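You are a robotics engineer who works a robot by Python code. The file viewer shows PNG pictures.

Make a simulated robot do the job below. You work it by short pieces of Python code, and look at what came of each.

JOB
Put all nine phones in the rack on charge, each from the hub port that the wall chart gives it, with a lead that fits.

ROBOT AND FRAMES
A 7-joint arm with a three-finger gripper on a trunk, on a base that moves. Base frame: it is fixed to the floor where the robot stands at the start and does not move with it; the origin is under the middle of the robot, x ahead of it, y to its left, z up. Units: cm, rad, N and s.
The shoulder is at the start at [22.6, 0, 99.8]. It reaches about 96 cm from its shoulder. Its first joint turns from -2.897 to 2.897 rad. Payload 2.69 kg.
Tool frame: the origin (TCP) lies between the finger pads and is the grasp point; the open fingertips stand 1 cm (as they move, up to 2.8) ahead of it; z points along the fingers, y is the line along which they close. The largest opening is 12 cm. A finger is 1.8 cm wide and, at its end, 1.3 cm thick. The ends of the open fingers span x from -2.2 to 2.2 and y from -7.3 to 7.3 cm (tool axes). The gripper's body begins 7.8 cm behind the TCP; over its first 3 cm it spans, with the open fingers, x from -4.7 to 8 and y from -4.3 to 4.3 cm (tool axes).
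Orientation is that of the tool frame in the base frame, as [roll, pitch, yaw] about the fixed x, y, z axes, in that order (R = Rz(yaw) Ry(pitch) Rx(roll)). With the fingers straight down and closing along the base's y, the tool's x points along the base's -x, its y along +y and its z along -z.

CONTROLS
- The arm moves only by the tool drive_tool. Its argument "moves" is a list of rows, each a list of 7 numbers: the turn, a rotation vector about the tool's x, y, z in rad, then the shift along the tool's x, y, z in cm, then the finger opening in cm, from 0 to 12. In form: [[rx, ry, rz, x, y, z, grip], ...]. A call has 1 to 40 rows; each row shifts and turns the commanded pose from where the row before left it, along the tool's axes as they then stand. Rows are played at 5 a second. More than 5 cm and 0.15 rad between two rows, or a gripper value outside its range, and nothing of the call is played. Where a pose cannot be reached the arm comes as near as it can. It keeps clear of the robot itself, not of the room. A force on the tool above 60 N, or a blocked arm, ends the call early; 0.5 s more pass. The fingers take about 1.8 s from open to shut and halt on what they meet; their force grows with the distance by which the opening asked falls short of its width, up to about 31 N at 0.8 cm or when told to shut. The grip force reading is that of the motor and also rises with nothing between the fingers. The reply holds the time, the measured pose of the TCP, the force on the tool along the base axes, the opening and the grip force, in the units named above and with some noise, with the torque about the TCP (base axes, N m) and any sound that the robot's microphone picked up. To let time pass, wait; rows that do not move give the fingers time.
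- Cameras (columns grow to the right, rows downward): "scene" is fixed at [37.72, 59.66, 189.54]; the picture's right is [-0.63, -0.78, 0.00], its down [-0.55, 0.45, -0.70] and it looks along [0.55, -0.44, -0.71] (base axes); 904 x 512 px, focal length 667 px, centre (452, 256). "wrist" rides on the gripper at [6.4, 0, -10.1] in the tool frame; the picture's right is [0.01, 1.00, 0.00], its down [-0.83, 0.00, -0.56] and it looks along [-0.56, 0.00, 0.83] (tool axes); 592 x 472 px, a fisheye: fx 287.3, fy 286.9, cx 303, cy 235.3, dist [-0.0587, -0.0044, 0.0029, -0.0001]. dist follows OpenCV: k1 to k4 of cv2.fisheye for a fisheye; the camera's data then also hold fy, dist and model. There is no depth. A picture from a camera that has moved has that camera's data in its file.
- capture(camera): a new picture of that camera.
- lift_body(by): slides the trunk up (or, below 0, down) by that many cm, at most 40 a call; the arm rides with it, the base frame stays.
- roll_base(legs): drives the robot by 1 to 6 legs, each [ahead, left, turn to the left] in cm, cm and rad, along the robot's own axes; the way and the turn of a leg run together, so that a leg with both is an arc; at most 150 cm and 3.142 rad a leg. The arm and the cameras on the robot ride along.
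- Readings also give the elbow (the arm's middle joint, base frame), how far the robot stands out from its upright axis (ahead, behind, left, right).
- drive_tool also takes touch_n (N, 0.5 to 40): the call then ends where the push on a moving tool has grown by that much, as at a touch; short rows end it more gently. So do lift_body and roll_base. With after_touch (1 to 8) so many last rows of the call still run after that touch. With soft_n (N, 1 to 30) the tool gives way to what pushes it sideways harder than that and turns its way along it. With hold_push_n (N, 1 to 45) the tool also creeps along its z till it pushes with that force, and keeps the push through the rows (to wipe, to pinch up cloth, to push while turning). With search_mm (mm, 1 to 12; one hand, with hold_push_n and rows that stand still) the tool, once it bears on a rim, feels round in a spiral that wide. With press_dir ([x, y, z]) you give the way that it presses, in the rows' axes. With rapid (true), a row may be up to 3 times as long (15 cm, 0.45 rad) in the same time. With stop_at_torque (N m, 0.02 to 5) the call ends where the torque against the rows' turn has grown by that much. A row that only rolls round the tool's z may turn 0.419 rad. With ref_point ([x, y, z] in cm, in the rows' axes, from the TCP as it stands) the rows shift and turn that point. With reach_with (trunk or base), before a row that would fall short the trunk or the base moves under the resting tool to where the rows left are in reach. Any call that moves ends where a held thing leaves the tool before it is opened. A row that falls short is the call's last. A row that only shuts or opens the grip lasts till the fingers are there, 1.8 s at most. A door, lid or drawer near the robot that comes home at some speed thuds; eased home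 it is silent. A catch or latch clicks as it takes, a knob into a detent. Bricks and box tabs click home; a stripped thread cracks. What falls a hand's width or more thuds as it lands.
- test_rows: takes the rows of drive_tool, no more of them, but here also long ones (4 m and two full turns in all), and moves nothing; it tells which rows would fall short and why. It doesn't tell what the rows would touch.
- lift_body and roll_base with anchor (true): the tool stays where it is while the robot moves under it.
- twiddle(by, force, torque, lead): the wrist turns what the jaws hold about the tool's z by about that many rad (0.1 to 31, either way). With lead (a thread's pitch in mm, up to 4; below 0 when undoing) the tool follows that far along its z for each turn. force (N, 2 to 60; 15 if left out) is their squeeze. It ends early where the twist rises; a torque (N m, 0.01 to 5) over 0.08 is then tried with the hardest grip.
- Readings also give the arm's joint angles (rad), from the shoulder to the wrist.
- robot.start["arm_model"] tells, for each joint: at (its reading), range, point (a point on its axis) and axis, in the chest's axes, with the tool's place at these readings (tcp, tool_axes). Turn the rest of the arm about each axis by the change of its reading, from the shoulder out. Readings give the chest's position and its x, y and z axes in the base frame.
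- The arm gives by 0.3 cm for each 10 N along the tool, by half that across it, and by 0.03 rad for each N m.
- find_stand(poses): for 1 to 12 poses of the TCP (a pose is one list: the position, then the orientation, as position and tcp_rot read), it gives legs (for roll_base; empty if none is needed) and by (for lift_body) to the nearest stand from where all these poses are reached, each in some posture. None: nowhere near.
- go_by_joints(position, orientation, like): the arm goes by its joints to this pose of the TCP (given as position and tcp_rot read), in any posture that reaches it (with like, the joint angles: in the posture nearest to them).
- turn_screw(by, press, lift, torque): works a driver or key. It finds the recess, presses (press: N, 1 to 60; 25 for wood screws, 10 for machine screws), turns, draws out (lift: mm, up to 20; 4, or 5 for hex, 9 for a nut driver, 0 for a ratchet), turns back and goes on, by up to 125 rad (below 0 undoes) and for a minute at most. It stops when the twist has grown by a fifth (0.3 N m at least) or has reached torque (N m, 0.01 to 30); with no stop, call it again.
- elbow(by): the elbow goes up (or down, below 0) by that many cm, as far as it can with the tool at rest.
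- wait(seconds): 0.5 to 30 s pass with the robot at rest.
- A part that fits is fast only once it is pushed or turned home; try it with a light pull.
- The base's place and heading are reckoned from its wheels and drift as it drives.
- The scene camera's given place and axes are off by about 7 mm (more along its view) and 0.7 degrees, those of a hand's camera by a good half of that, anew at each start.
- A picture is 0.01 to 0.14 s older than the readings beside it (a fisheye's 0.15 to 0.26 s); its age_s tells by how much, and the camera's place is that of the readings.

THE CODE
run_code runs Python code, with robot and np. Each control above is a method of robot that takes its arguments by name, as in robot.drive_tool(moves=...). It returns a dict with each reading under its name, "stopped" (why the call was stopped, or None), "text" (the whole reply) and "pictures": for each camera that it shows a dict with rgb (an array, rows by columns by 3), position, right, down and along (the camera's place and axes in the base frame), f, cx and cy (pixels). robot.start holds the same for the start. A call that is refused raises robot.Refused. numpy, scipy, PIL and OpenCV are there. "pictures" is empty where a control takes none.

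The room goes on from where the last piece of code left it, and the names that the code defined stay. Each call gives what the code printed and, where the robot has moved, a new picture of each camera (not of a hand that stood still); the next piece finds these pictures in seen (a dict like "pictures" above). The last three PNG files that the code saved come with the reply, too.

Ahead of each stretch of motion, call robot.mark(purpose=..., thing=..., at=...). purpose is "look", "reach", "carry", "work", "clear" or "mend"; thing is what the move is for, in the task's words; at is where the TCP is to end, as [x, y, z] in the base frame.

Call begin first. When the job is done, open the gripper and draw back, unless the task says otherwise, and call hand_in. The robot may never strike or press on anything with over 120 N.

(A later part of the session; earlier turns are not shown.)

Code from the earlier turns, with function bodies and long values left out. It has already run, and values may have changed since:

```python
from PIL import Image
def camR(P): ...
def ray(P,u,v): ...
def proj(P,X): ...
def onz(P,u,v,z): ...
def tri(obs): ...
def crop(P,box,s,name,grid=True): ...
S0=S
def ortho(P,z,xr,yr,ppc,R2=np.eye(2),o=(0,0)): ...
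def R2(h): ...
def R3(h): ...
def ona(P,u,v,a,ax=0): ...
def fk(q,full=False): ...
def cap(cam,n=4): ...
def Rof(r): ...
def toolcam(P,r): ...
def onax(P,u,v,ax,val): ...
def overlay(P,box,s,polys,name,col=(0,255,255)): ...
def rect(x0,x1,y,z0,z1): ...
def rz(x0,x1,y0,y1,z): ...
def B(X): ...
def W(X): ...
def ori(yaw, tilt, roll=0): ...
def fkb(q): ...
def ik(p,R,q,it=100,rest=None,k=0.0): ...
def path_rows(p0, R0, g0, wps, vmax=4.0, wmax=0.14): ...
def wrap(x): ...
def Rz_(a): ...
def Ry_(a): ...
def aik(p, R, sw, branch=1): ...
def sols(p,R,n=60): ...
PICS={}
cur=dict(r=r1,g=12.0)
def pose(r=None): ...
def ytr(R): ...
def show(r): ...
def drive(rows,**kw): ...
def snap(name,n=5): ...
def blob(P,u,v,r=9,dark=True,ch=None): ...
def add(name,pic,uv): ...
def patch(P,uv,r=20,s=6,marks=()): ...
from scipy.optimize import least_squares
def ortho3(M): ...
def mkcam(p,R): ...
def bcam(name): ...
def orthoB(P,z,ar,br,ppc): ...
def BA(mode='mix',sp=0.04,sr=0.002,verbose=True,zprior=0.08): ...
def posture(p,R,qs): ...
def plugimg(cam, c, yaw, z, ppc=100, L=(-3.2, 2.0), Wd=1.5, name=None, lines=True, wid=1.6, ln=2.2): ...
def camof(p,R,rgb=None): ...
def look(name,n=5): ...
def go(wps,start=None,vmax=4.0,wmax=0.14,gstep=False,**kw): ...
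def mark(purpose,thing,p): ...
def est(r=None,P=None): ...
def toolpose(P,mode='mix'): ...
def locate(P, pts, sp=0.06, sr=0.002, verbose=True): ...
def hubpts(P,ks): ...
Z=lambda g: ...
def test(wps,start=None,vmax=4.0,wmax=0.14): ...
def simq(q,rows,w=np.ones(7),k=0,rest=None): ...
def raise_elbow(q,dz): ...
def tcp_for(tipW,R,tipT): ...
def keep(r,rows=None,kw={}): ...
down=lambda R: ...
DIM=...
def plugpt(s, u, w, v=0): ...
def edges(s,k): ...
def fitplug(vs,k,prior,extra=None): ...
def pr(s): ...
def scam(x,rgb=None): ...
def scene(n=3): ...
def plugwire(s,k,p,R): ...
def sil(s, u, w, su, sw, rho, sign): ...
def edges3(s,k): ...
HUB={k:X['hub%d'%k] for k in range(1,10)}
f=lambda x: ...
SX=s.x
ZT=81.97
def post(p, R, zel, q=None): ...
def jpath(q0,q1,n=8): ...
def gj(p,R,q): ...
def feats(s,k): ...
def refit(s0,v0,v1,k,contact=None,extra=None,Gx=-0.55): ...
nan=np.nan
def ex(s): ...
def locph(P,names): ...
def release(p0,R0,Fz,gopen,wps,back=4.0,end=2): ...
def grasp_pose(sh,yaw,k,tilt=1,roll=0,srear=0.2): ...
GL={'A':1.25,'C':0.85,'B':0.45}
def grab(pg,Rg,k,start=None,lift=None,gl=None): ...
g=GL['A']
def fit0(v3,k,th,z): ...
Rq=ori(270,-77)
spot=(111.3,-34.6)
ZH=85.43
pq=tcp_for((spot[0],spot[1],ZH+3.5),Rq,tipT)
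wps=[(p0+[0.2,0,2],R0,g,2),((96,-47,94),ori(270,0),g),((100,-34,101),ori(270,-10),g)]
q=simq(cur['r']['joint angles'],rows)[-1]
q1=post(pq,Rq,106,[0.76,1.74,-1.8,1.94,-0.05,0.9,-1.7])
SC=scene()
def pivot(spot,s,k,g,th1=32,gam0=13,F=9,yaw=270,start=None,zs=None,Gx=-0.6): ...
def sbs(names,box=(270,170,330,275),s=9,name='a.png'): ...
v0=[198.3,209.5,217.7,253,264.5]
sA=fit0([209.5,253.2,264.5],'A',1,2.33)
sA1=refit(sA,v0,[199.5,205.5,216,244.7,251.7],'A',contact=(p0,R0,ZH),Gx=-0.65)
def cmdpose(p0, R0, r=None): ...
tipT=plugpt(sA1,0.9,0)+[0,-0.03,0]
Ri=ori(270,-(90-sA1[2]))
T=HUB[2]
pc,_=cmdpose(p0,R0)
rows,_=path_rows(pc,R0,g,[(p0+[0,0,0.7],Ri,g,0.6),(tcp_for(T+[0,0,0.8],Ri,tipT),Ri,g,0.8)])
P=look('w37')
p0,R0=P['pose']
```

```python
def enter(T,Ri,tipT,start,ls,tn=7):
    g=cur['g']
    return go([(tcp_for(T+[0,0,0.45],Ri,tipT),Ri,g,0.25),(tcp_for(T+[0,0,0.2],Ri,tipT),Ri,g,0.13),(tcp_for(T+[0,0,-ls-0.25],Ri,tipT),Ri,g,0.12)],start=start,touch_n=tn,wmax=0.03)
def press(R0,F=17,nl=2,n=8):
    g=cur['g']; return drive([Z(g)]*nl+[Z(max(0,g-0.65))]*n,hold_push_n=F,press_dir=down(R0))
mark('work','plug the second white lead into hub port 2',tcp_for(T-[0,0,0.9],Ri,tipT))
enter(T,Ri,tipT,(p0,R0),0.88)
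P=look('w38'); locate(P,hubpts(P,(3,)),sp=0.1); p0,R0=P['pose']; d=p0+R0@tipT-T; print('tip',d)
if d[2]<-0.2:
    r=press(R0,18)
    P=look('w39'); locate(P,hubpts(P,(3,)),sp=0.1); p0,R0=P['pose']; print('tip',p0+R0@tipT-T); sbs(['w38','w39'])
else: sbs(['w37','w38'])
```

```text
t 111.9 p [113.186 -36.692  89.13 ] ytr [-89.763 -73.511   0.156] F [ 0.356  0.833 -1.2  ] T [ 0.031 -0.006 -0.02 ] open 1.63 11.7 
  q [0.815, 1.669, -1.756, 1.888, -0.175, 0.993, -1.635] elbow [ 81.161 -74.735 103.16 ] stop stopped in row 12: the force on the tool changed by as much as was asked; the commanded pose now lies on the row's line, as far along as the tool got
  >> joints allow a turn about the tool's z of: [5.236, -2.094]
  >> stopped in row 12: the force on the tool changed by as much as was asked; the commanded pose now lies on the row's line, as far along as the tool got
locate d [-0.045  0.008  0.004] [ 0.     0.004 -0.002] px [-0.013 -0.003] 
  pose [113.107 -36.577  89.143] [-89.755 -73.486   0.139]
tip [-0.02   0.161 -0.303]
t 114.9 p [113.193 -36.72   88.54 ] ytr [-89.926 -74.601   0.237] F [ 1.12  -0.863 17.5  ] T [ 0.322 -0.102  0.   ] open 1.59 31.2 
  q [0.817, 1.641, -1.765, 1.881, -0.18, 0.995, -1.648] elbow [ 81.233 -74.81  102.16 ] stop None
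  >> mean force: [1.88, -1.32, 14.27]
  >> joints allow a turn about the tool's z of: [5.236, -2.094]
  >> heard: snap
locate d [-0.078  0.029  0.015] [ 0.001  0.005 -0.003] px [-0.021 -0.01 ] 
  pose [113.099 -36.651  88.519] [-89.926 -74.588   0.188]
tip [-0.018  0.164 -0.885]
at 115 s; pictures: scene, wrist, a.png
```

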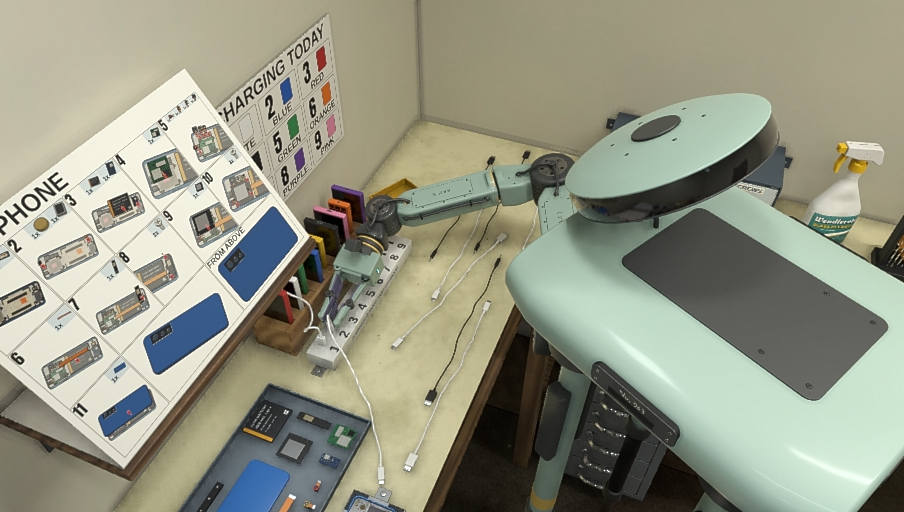

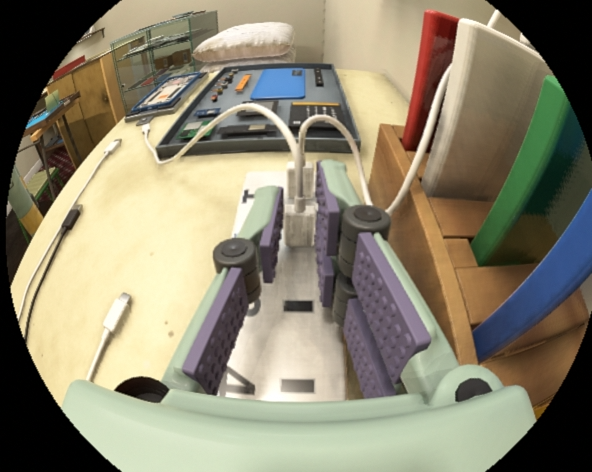

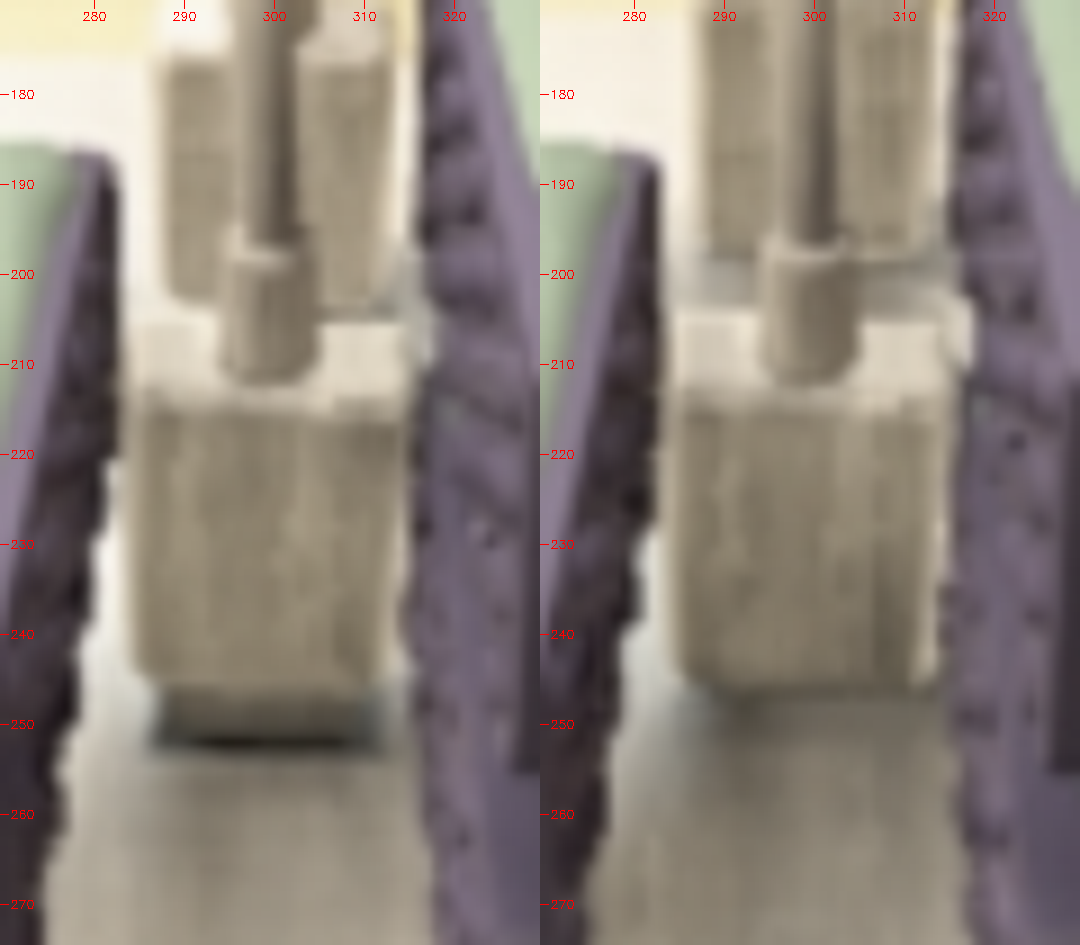

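```python
def letgo(p0,R0,gopen,thing,pull=3.0,back=4.0):
    g=cur['g']; pc,_=cmdpose(p0,R0)
    top=p0+[0,0,0.03+pull/26]
    rows,_=path_rows(pc,R0,g,[(top,R0,g,0.3)])
    if pull:
        r=drive(rows+[Z(g)]*2); rows=[]
        print('pull',r['wrist_force'][2])
    end=top-back*R0[:,2]+[0,0,0.5]
    mark('clear',thing,end)
    r2,_=path_rows(top,R0,gopen,[(end,R0,gopen,2)])
    drive(rows+([Z(g)] if rows else [])+[Z(gopen)]+r2)
    return end,R0
SC=scene()
Image.fromarray(ortho(scam(SX,S0['rgb']),82.7,(83,108),(-112,-60),24)).save('a.png')
Image.fromarray(np.hstack([plugimg(c,(91.2,-76.2),-108,82.77,wid=1.6,ln=2.25,L=(-4,2),Wd=2) for c in (scam(SX,S0['rgb']),PICS['w33']['cam'])])).save('b.png')
```

```text
at 115 s; pictures: a.png, b.png
```

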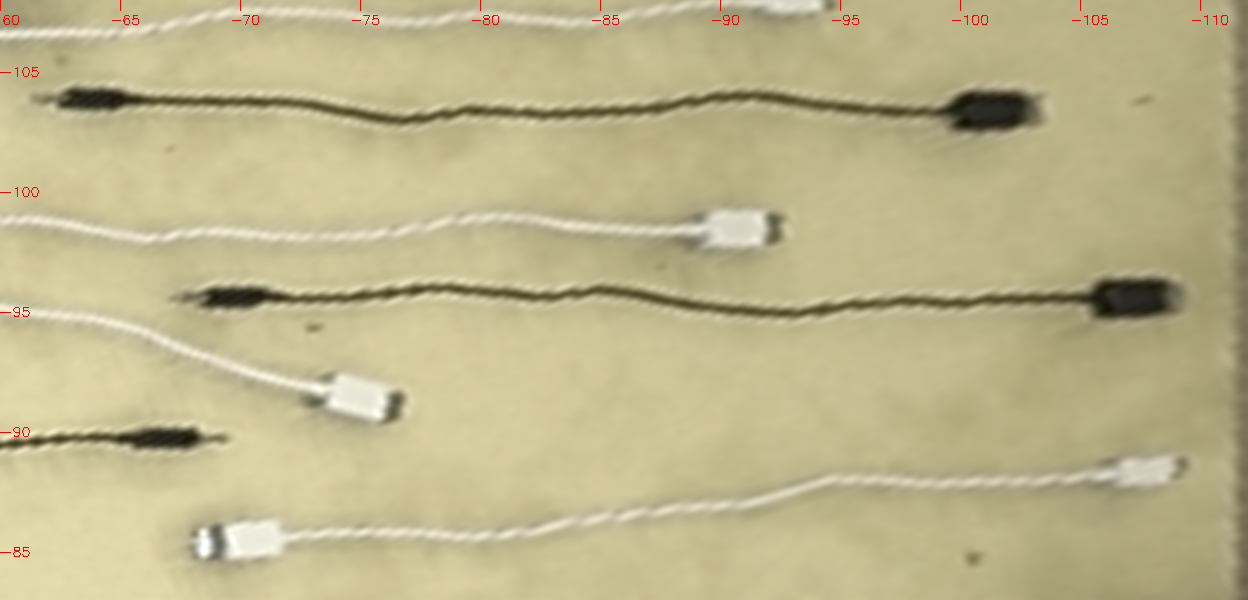

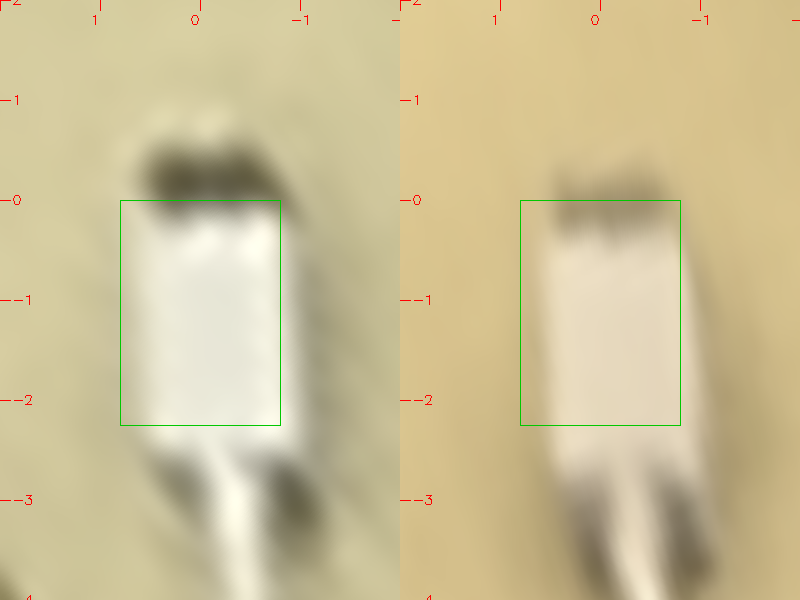

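```python
e,Re=letgo(p0,R0,2.6,'second white lead, USB plug'); g=2.6
sh=(91.15,-76.0); yw=255
pg,Rg=grasp_pose(sh,yw,'A',1,0)
mark('reach','USB plug of the third white lead',pg)
wps=[((110,-48,95),ori(270,-60),g),((99,-64,96),ori(262,-25),g),(pg+[0,0,5],Rg,g),(pg+[0,0,3],Rg,g,1.0)]
rows,_=path_rows(e,Re,g,wps); print(robot.test_rows(moves=rows)['text'],[round(fkb(q)[2][3][2]) for q in simq(cur['r']['joint angles'],rows)])
drive(rows+[Z(g)]*2)
P=look('w40'); plugimg(P['cam'],sh,yw,82.77,wid=1.6,ln=2.25,L=(-4,2),Wd=2,name='a.png')
```

```text
t 116.0 p [113.191 -36.684  88.57 ] ytr [-89.989 -73.913   0.184] F [ 2.279  0.779 -1.   ] T [ 0.131 -0.154 -0.03 ] open 1.59 31.0 
  q [0.819, 1.649, -1.759, 1.888, -0.187, 0.99, -1.637] elbow [ 81.125 -74.921 102.64 ] stop None
  >> mean force: [0.35, 0.92, 0.2]
  >> joints allow a turn about the tool's z of: [5.236, -2.094]
pull -1.0
t 117.5 p [113.345 -40.493  90.29 ] ytr [-90.203 -73.741  -0.186] F [ 0.223 -0.011 -0.3  ] T [ 0.001  0.022 -0.03 ] open 2.59 0.1 
  q [0.862, 1.665, -1.73, 1.831, -0.178, 1.094, -1.623] elbow [ 79.596 -75.469 102.96 ] stop None
  >> joints allow a turn about the tool's z of: [5.236, -2.094]
every row is in reach [106, 109, 111, 114, 117, 119, 121, 123, 124, 125, 126, 127, 127, 126]
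t 120.9 p [ 92.045 -73.551  88.09 ] ytr [-104.927    1.776    0.263] F [ 0.534 -0.072 -0.3  ] T [ 0.029 -0.051  0.   ] open 2.59 0.1 
  q [1.559, 1.862, -1.398, 2.128, -1.264, 1.564, -1.229] elbow [ 55.793 -72.377 110.94 ] stop None
  >> mean force: [0.07, 0.12, -0.36]
  >> joints allow a turn about the tool's z of: [0.873, -1.745]
at 121 s; pictures: scene, wrist, a.png
```

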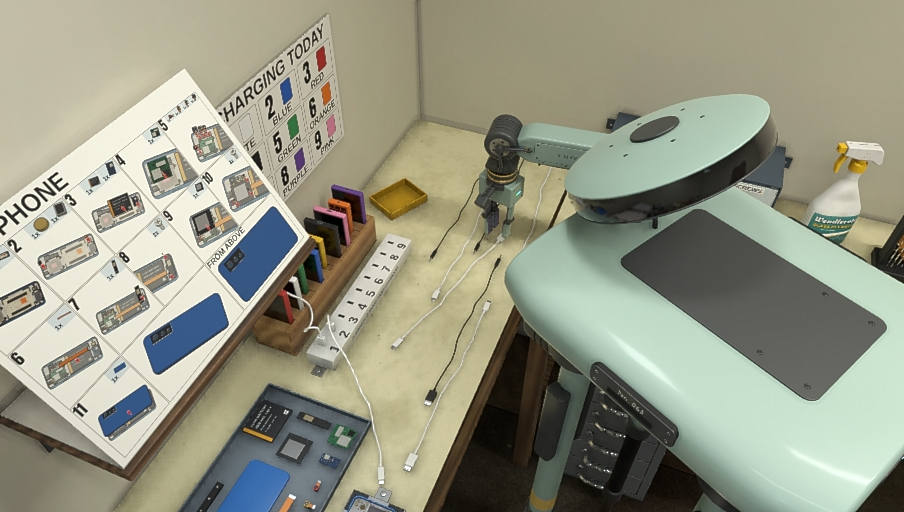

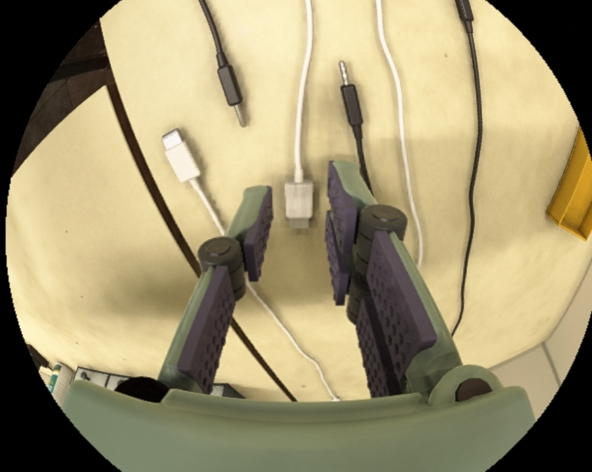

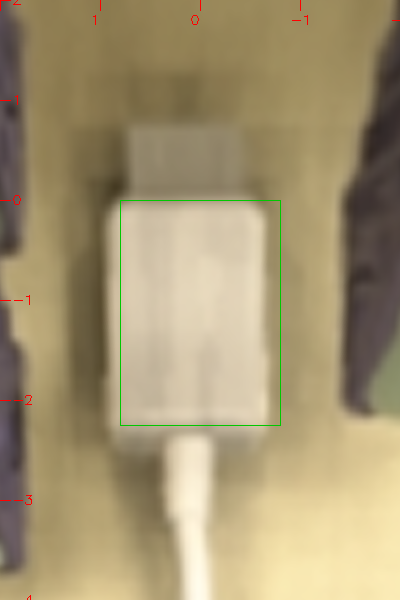

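```python
def adj(sh,yaw,du,dv): return np.array(sh[:2])+R2(np.radians(yaw))@np.array([du,dv])
sh=adj(sh,yw,0.03,0.14); pg,Rg=grasp_pose(sh,yw,'A',1,0,srear=0.1)
grab(pg,Rg,'A',start=P['pose']); g=GL['A']
P=look('w41'); sbs(['w34','w41'])
T=HUB[3]; Rq=ori(270,-77)
mark('carry','third white lead, USB plug to hub port 3',tcp_for(T-[0,0,0.9],ori(270,-72),np.array([-3.2,0,3.2])))
p0,R0=P['pose']
rows=test([(p0+[0,0,2],R0,g,2),((94,-68,96),ori(260,-8),g),((96,-63,106),ori(268,-35),g),((96,-65,112),ori(270,-60),g)])
print([round(fkb(q)[2][3][2]) for q in simq(cur['r']['joint angles'],rows,w=[1,1,1,1,1.5,1.5,1.5])])
```

```text
t 123.1 p [ 91.749 -73.728  84.89 ] ytr [-105.172    1.318   -0.32 ] F [ 0.25  -0.371  1.1  ] T [-0.004  0.014  0.   ] open 1.61 10.8 
  q [1.557, 1.826, -1.468, 2.147, -1.319, 1.529, -1.218] elbow [ 55.758 -72.886 109.34 ] stop None
  >> mean force: [0.08, -0.1, -0.15]
  >> joints allow a turn about the tool's z of: [1.396, -1.745]
12 rows; own ik [ 1.271  1.761 -1.141  1.501 -0.244  1.946 -1.27 ] [ 64.941 -75.584 108.02 ] | every row is in reach
[110, 111, 112, 112, 112, 111, 111, 110, 109, 109, 108, 107]
at 123 s; pictures: scene, wrist, a.png
```

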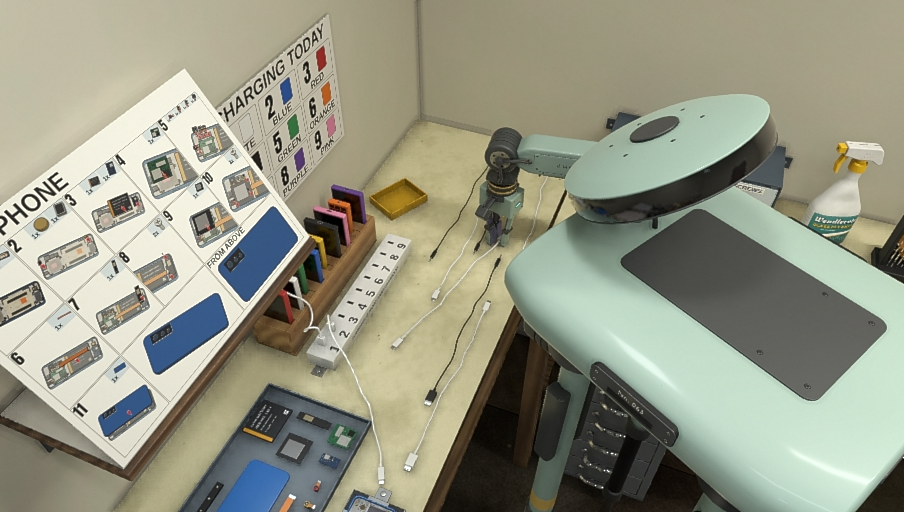

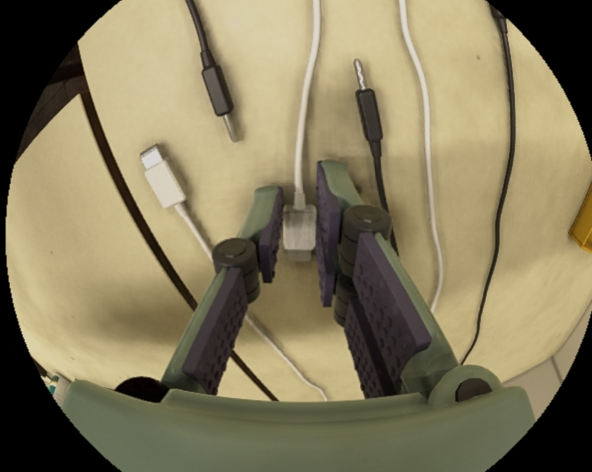

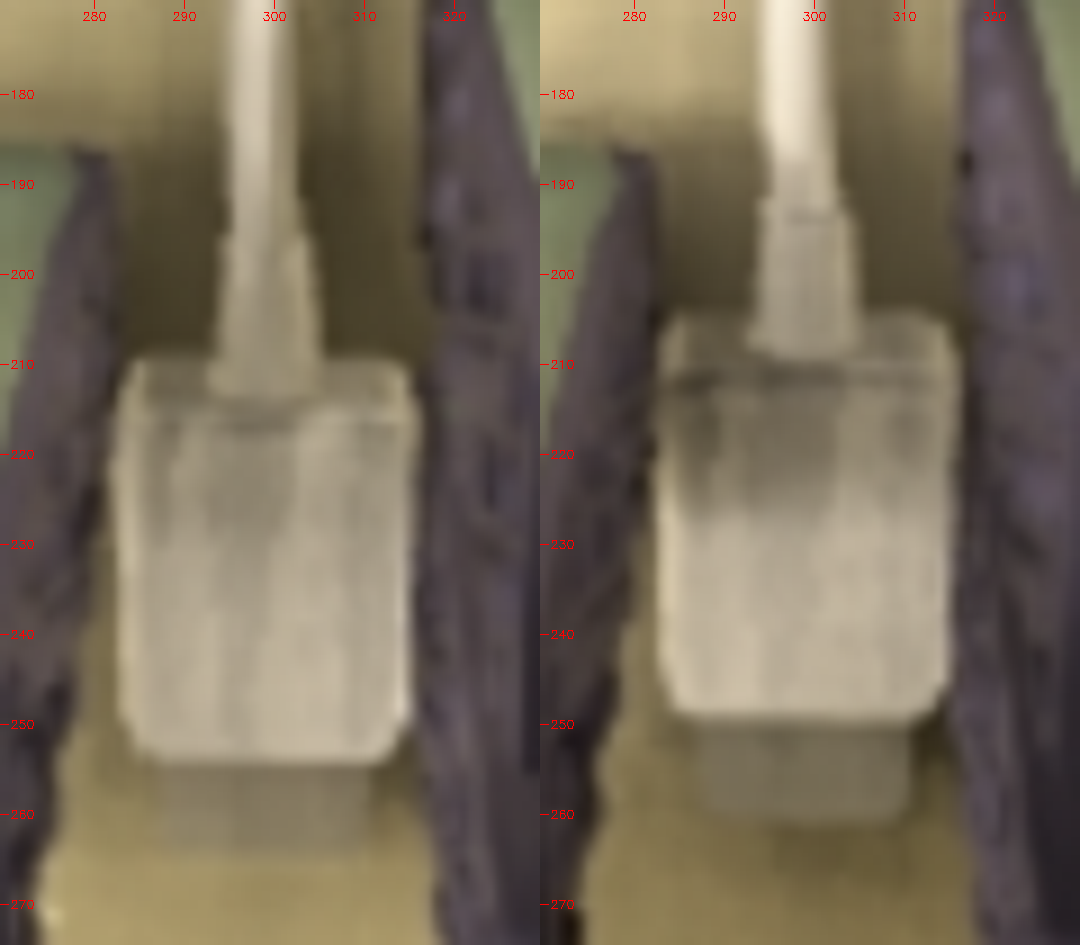

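```python
drive(rows)
P=look('w42'); SC=scene(); crop(SC,(340,100,560,400),4,'a.png')
```

```text
t 126.0 p [ 95.874 -65.342 112.26 ] ytr [-89.781 -59.931   0.017] F [-1.03   0.008  0.   ] T [-0.028 -0.03   0.03 ] open 1.61 10.9 
  q [1.269, 1.751, -1.133, 1.497, -0.255, 1.955, -1.264] elbow [ 65.142 -75.552 108.08 ] stop None
  >> joints allow a turn about the tool's z of: [0.873, -1.92]
at 126 s; pictures: scene, wrist, a.png
```

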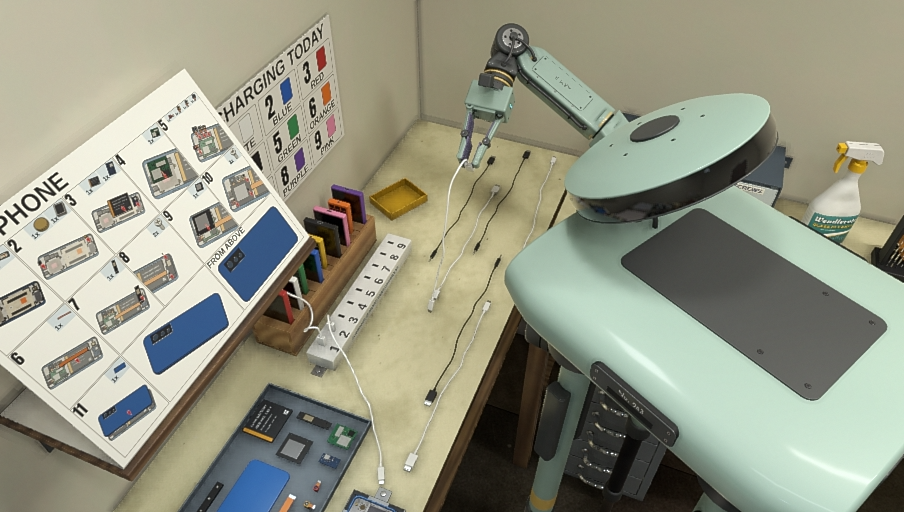

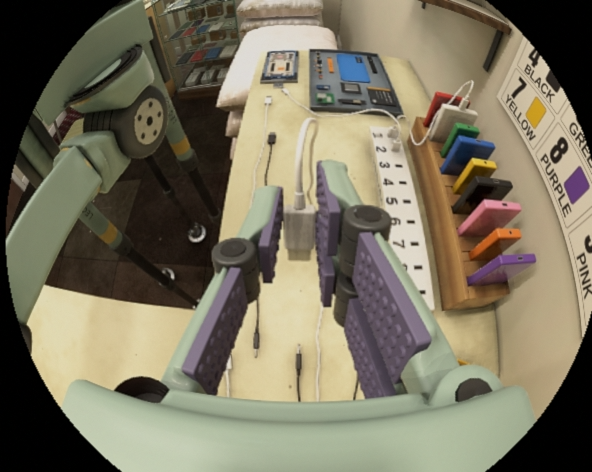

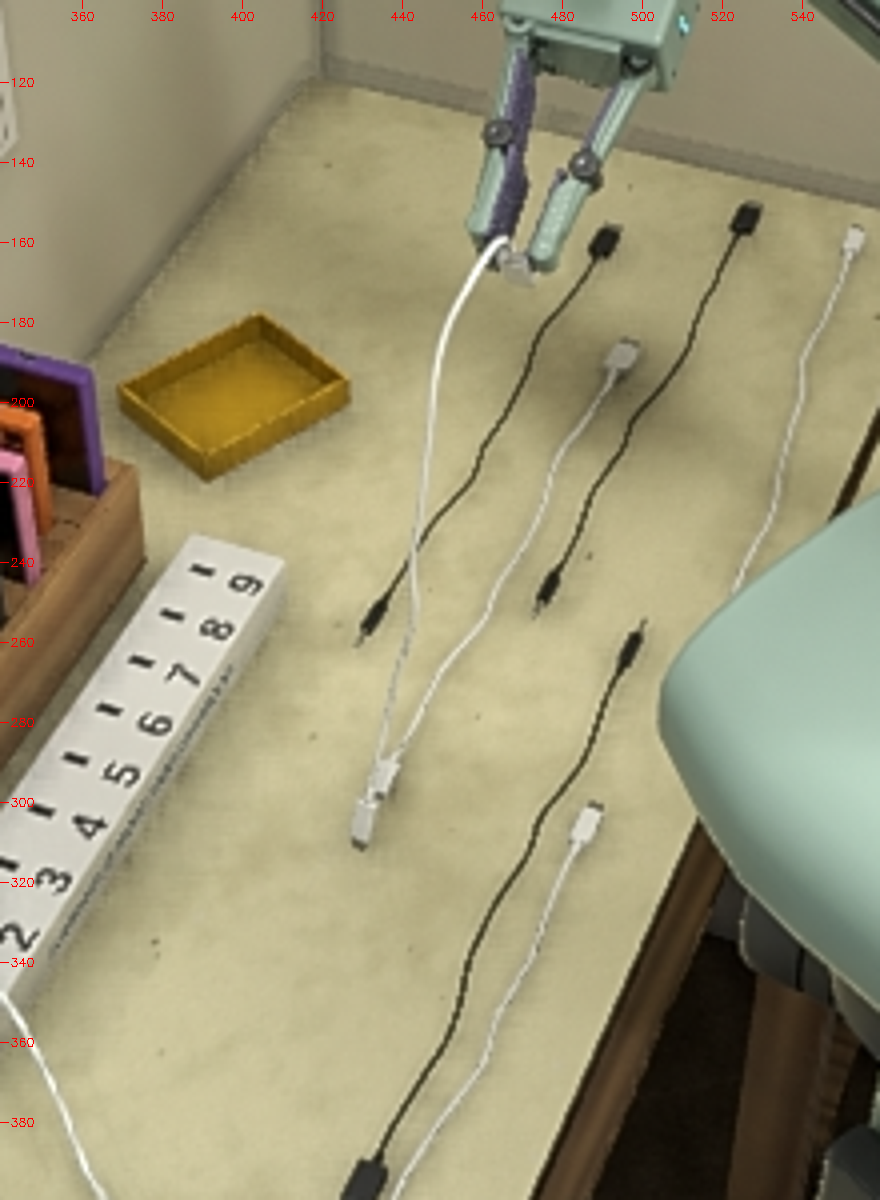

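```python
sA=fit0([204.3,249.3,261],'A',1,2.42); tipT=plugpt(sA,0.9,0); spot=(111.3,-38.4)
pq=tcp_for((spot[0],spot[1],ZH+3.0),Rq,tipT)
rows=test([((93,-72.5,112.3),ori(270,-50),g,3.0),((93.5,-71.5,109.5),ori(270,-50),g,1.5),((99,-60,107),ori(270,-55),g,3.5),((105,-50,102),ori(270,-62),g,3.5)])
o=simq(cur['r']['joint angles'],rows,w=[1,1,1,1,1.5,1.5,1.5]); print([round(fkb(q)[2][3][2]) for q in o])
q1=post(pq,Rq,107,[0.86,1.7,-1.76,1.95,-0.1,1,-1.67]); jpath(o[-1],q1,4)
drive(rows); r=gj(pq,Rq,q1)
P=look('w43'); SC=scene(); crop(SC,(300,220,520,400),5,'b.png'); sbs(['w35','w43'])
```

```text
plug0 [-2.393  2.418  0.993] [ 0.184 -0.28   0.073 -0.033 -0.01 ]
14 rows; own ik [ 1.173  2.095 -1.609  1.86   0.029  1.382 -1.67 ] [ 69.136 -72.053 117.662] | would fall short: row 2, 3 (row 2: the arm would meet the robot's body; short by 0.9 cm and 0.017 rad; another posture of the arm reaches the last pose; with reach_with the robot looks for a place from which the rows are in reach)
[108, 109, 110, 109, 109, 108, 108, 107, 107, 106, 105, 104, 103, 102]
    [105.048 -50.094 101.625] [-90. -62.  -0.] wrist [105. -71. 113.] elb [ 71. -77. 102.]
    [106.662 -46.73   99.855] [-87. -67.   0.] wrist [108. -68. 109.] elb [ 73. -76. 104.]
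    [108.23  -43.888  97.76 ] [-86. -72.   0.] wrist [110. -66. 105.] elb [ 75. -76. 105.]
    [109.786 -41.629  95.231] [-87. -75.   0.] wrist [111. -64. 101.] elb [ 77. -75. 106.]
    [111.3   -40.031  92.186] [-90. -77.   0.] wrist [111. -63.  97.] elb [ 78. -75. 107.]
t 126.9 p [ 94.593 -69.454 112.19 ] ytr [-90.053 -54.491   0.419] F [ 0.166 -1.128  0.   ] T [0.001 0.022 0.04 ] open 1.61 10.7 
  q [1.347, 2.023, -1.412, 1.384, -0.159, 2.011, -1.614] elbow [ 63.214 -72.543 116.6  ] stop None
  >> out of reach, approached as far as the arm can: row 2 (row 2: the arm would meet the robot's body; short by 0.8 cm and 0.017 rad)
  >> joints allow a turn about the tool's z of: [0.0, -1.396]
t 128.9 p [111.195 -39.967  92.08 ] ytr [-90.123 -77.12    0.059] F [-0.704 -0.636 -0.6  ] T [ 0.021 -0.023  0.01 ] open 1.61 10.9 
  q [0.906, 1.728, -1.752, 1.899, -0.045, 1.08, -1.705] elbow [ 78.252 -75.306 105.18 ] stop None
at 129 s; pictures: scene, wrist, b.png, a.png
```

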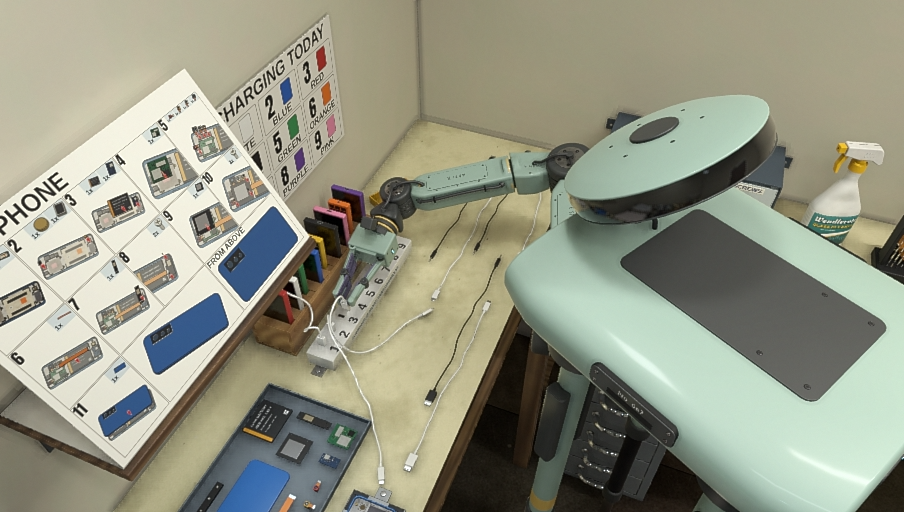

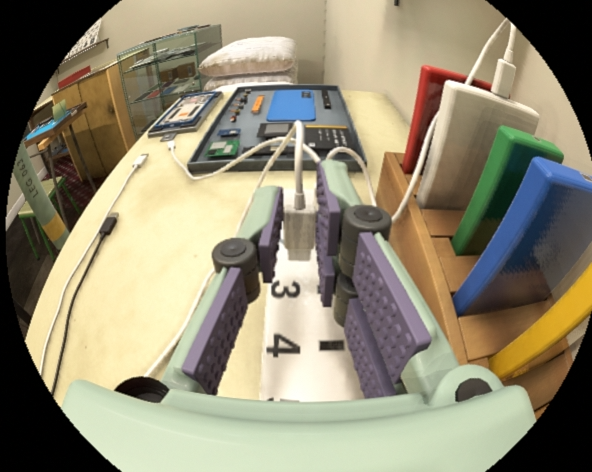

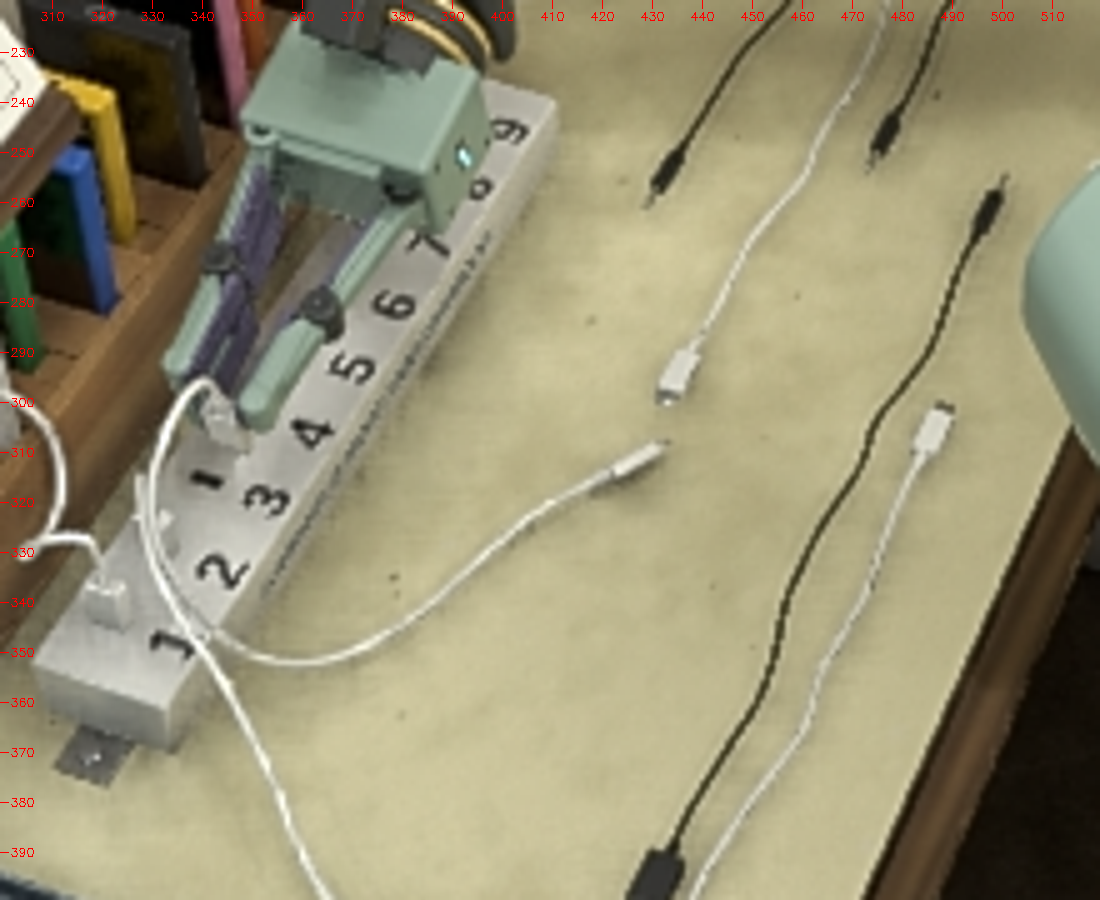

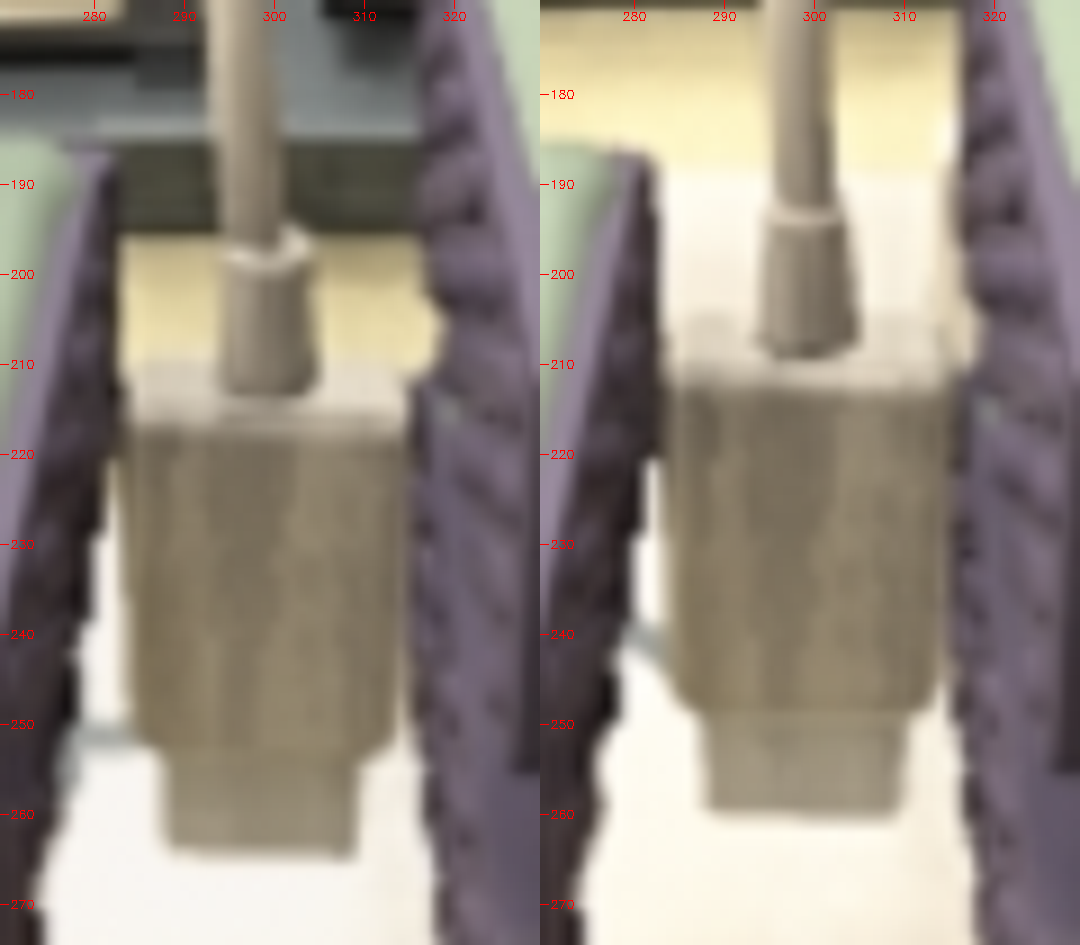

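```python
v0=[193.7,204.5,213,248.8,260.4]; sA=fit0([204.5,248.9,260.4],'A',1,2.42)
mark('work','stand the USB plug upright in the fingers',(111.3,-40.7,89.3))
r=pivot(spot,sA,'A',g,th1=22,F=9,zs=ZH,Gx=-0.58)
P=look('w44'); locate(P,hubpts(P,(5,)),sp=0.1); p0,R0=P['pose']; sbs(['w43','w44'])
```

```text
plug0 [-2.382  2.424  1.067] [-0.252 -0.113  0.436  0.071  0.096]
t 130.3 p [111.088 -40.136  89.46 ] ytr [-90.021 -76.548  -0.141] F [ 0.11   0.397 -0.8  ] T [-0.039  0.033  0.   ] open 1.61 10.7 
  q [0.899, 1.714, -1.801, 1.897, -0.063, 1.07, -1.744] elbow [ 78.54  -75.102 104.11 ] stop None
  >> joints allow a turn about the tool's z of: [5.236, -2.094]
t 133.0 p [111.203 -40.603  89.49 ] ytr [-89.839 -68.526  -0.033] F [-0.332  2.256 11.2  ] T [ 0.277 -0.019  0.01 ] open 1.61 11.1 
  q [0.89, 1.81, -1.792, 1.908, -0.117, 1.052, -1.691] elbow [ 78.508 -74.957 107.8  ] stop None
  >> mean force: [-0.93, 1.54, 9.71]
  >> joints allow a turn about the tool's z of: [5.061, -2.094]
locate d [-0.322 -0.114 -0.036] [-0.005  0.017 -0.026] px [-0.049  0.032] 
  pose [110.879 -40.613  89.435] [-89.88  -68.484  -0.051]
at 133 s; pictures: scene, wrist, a.png
```

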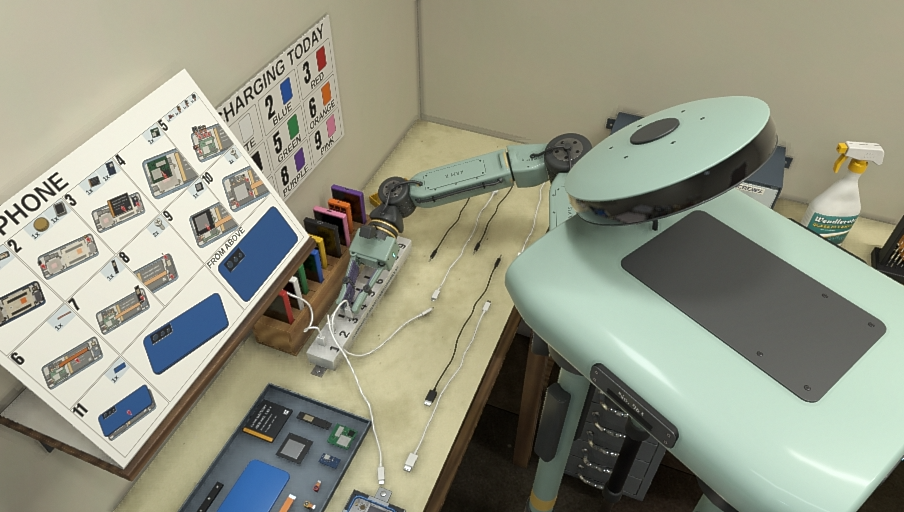

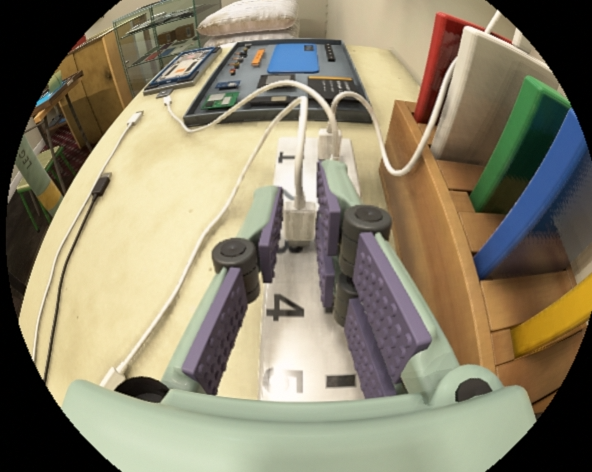

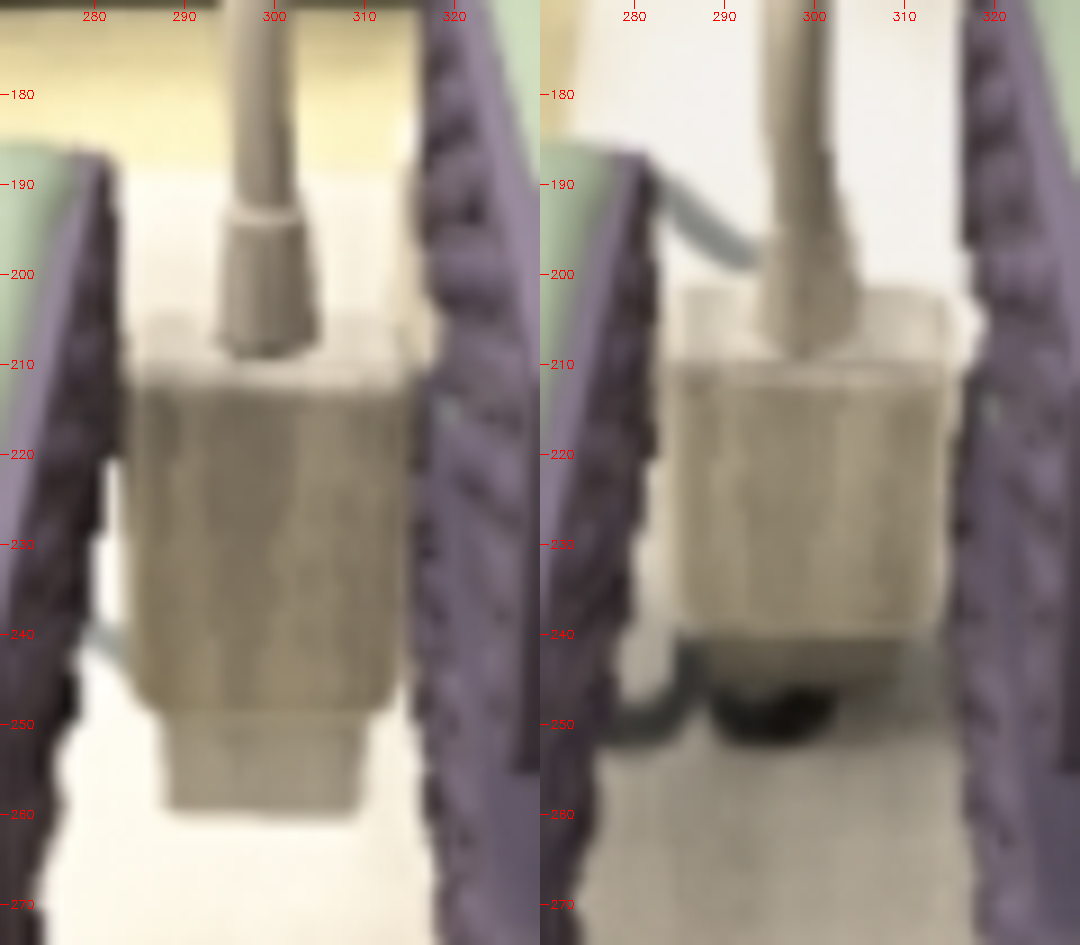

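```python
p0,R0=est()
sA1=refit(sA,v0,[nan,201.7,212.5,240.3,246.3],'A',contact=(p0,R0,ZH),Gx=-0.58)
def tohover(T,s,k,p0,R0,h=0.8,dy=-0.02):
    g=cur['g']; tipT=plugpt(s,DIM[k]['ls']+0.02,0)+[0,dy,0]; Ri=ori(270,-(90-s[2]))
    pc,_=cmdpose(p0,R0)
    rows,_=path_rows(pc,R0,g,[(p0+[0,0,0.7],Ri,g,0.6),(tcp_for(T+[0,0,h],Ri,tipT),Ri,g,0.8)])
    drive(rows+[Z(g)]*2); return tipT,Ri
mark('carry','third white lead, USB plug to hub port 3',T+[0,-2.2,3.1])
tipT,Ri=tohover(T,sA1,'A',p0,R0)
P=look('w45'); locate(P,hubpts(P,(4,5)),sp=0.1); p0,R0=P['pose']; print('tip',p0+R0@tipT-T); sbs(['w44','w45'])
```

```text
plug [-2.154  3.074 19.832] res [-0.588  2.043 -2.113  1.585  0.608  0.365  0.002] slip [0.122 0.    0.073] corner above shoulder 0.09 off axis 0.39
t 134.5 p [113.04  -40.402  90.12 ] ytr [-89.934 -69.5     0.132] F [ 0.397 -0.11   0.2  ] T [ 0.037  0.025 -0.02 ] open 1.61 10.3 
  q [0.848, 1.792, -1.777, 1.848, -0.112, 1.073, -1.676] elbow [ 79.936 -74.524 107.09 ] stop None
  >> mean force: [-0.21, 0.81, -0.67]
  >> joints allow a turn about the tool's z of: [5.061, -2.094]
locate d [-0.137 -0.052  0.011] [-0.004  0.012 -0.19 ] px [ 2.488 -0.019 -2.17   0.034] 
  pose [112.896 -40.395  90.232] [-90.05  -69.453   0.093]
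tip [-0.207  0.11   0.807]
at 135 s; pictures: scene, wrist, a.png
```

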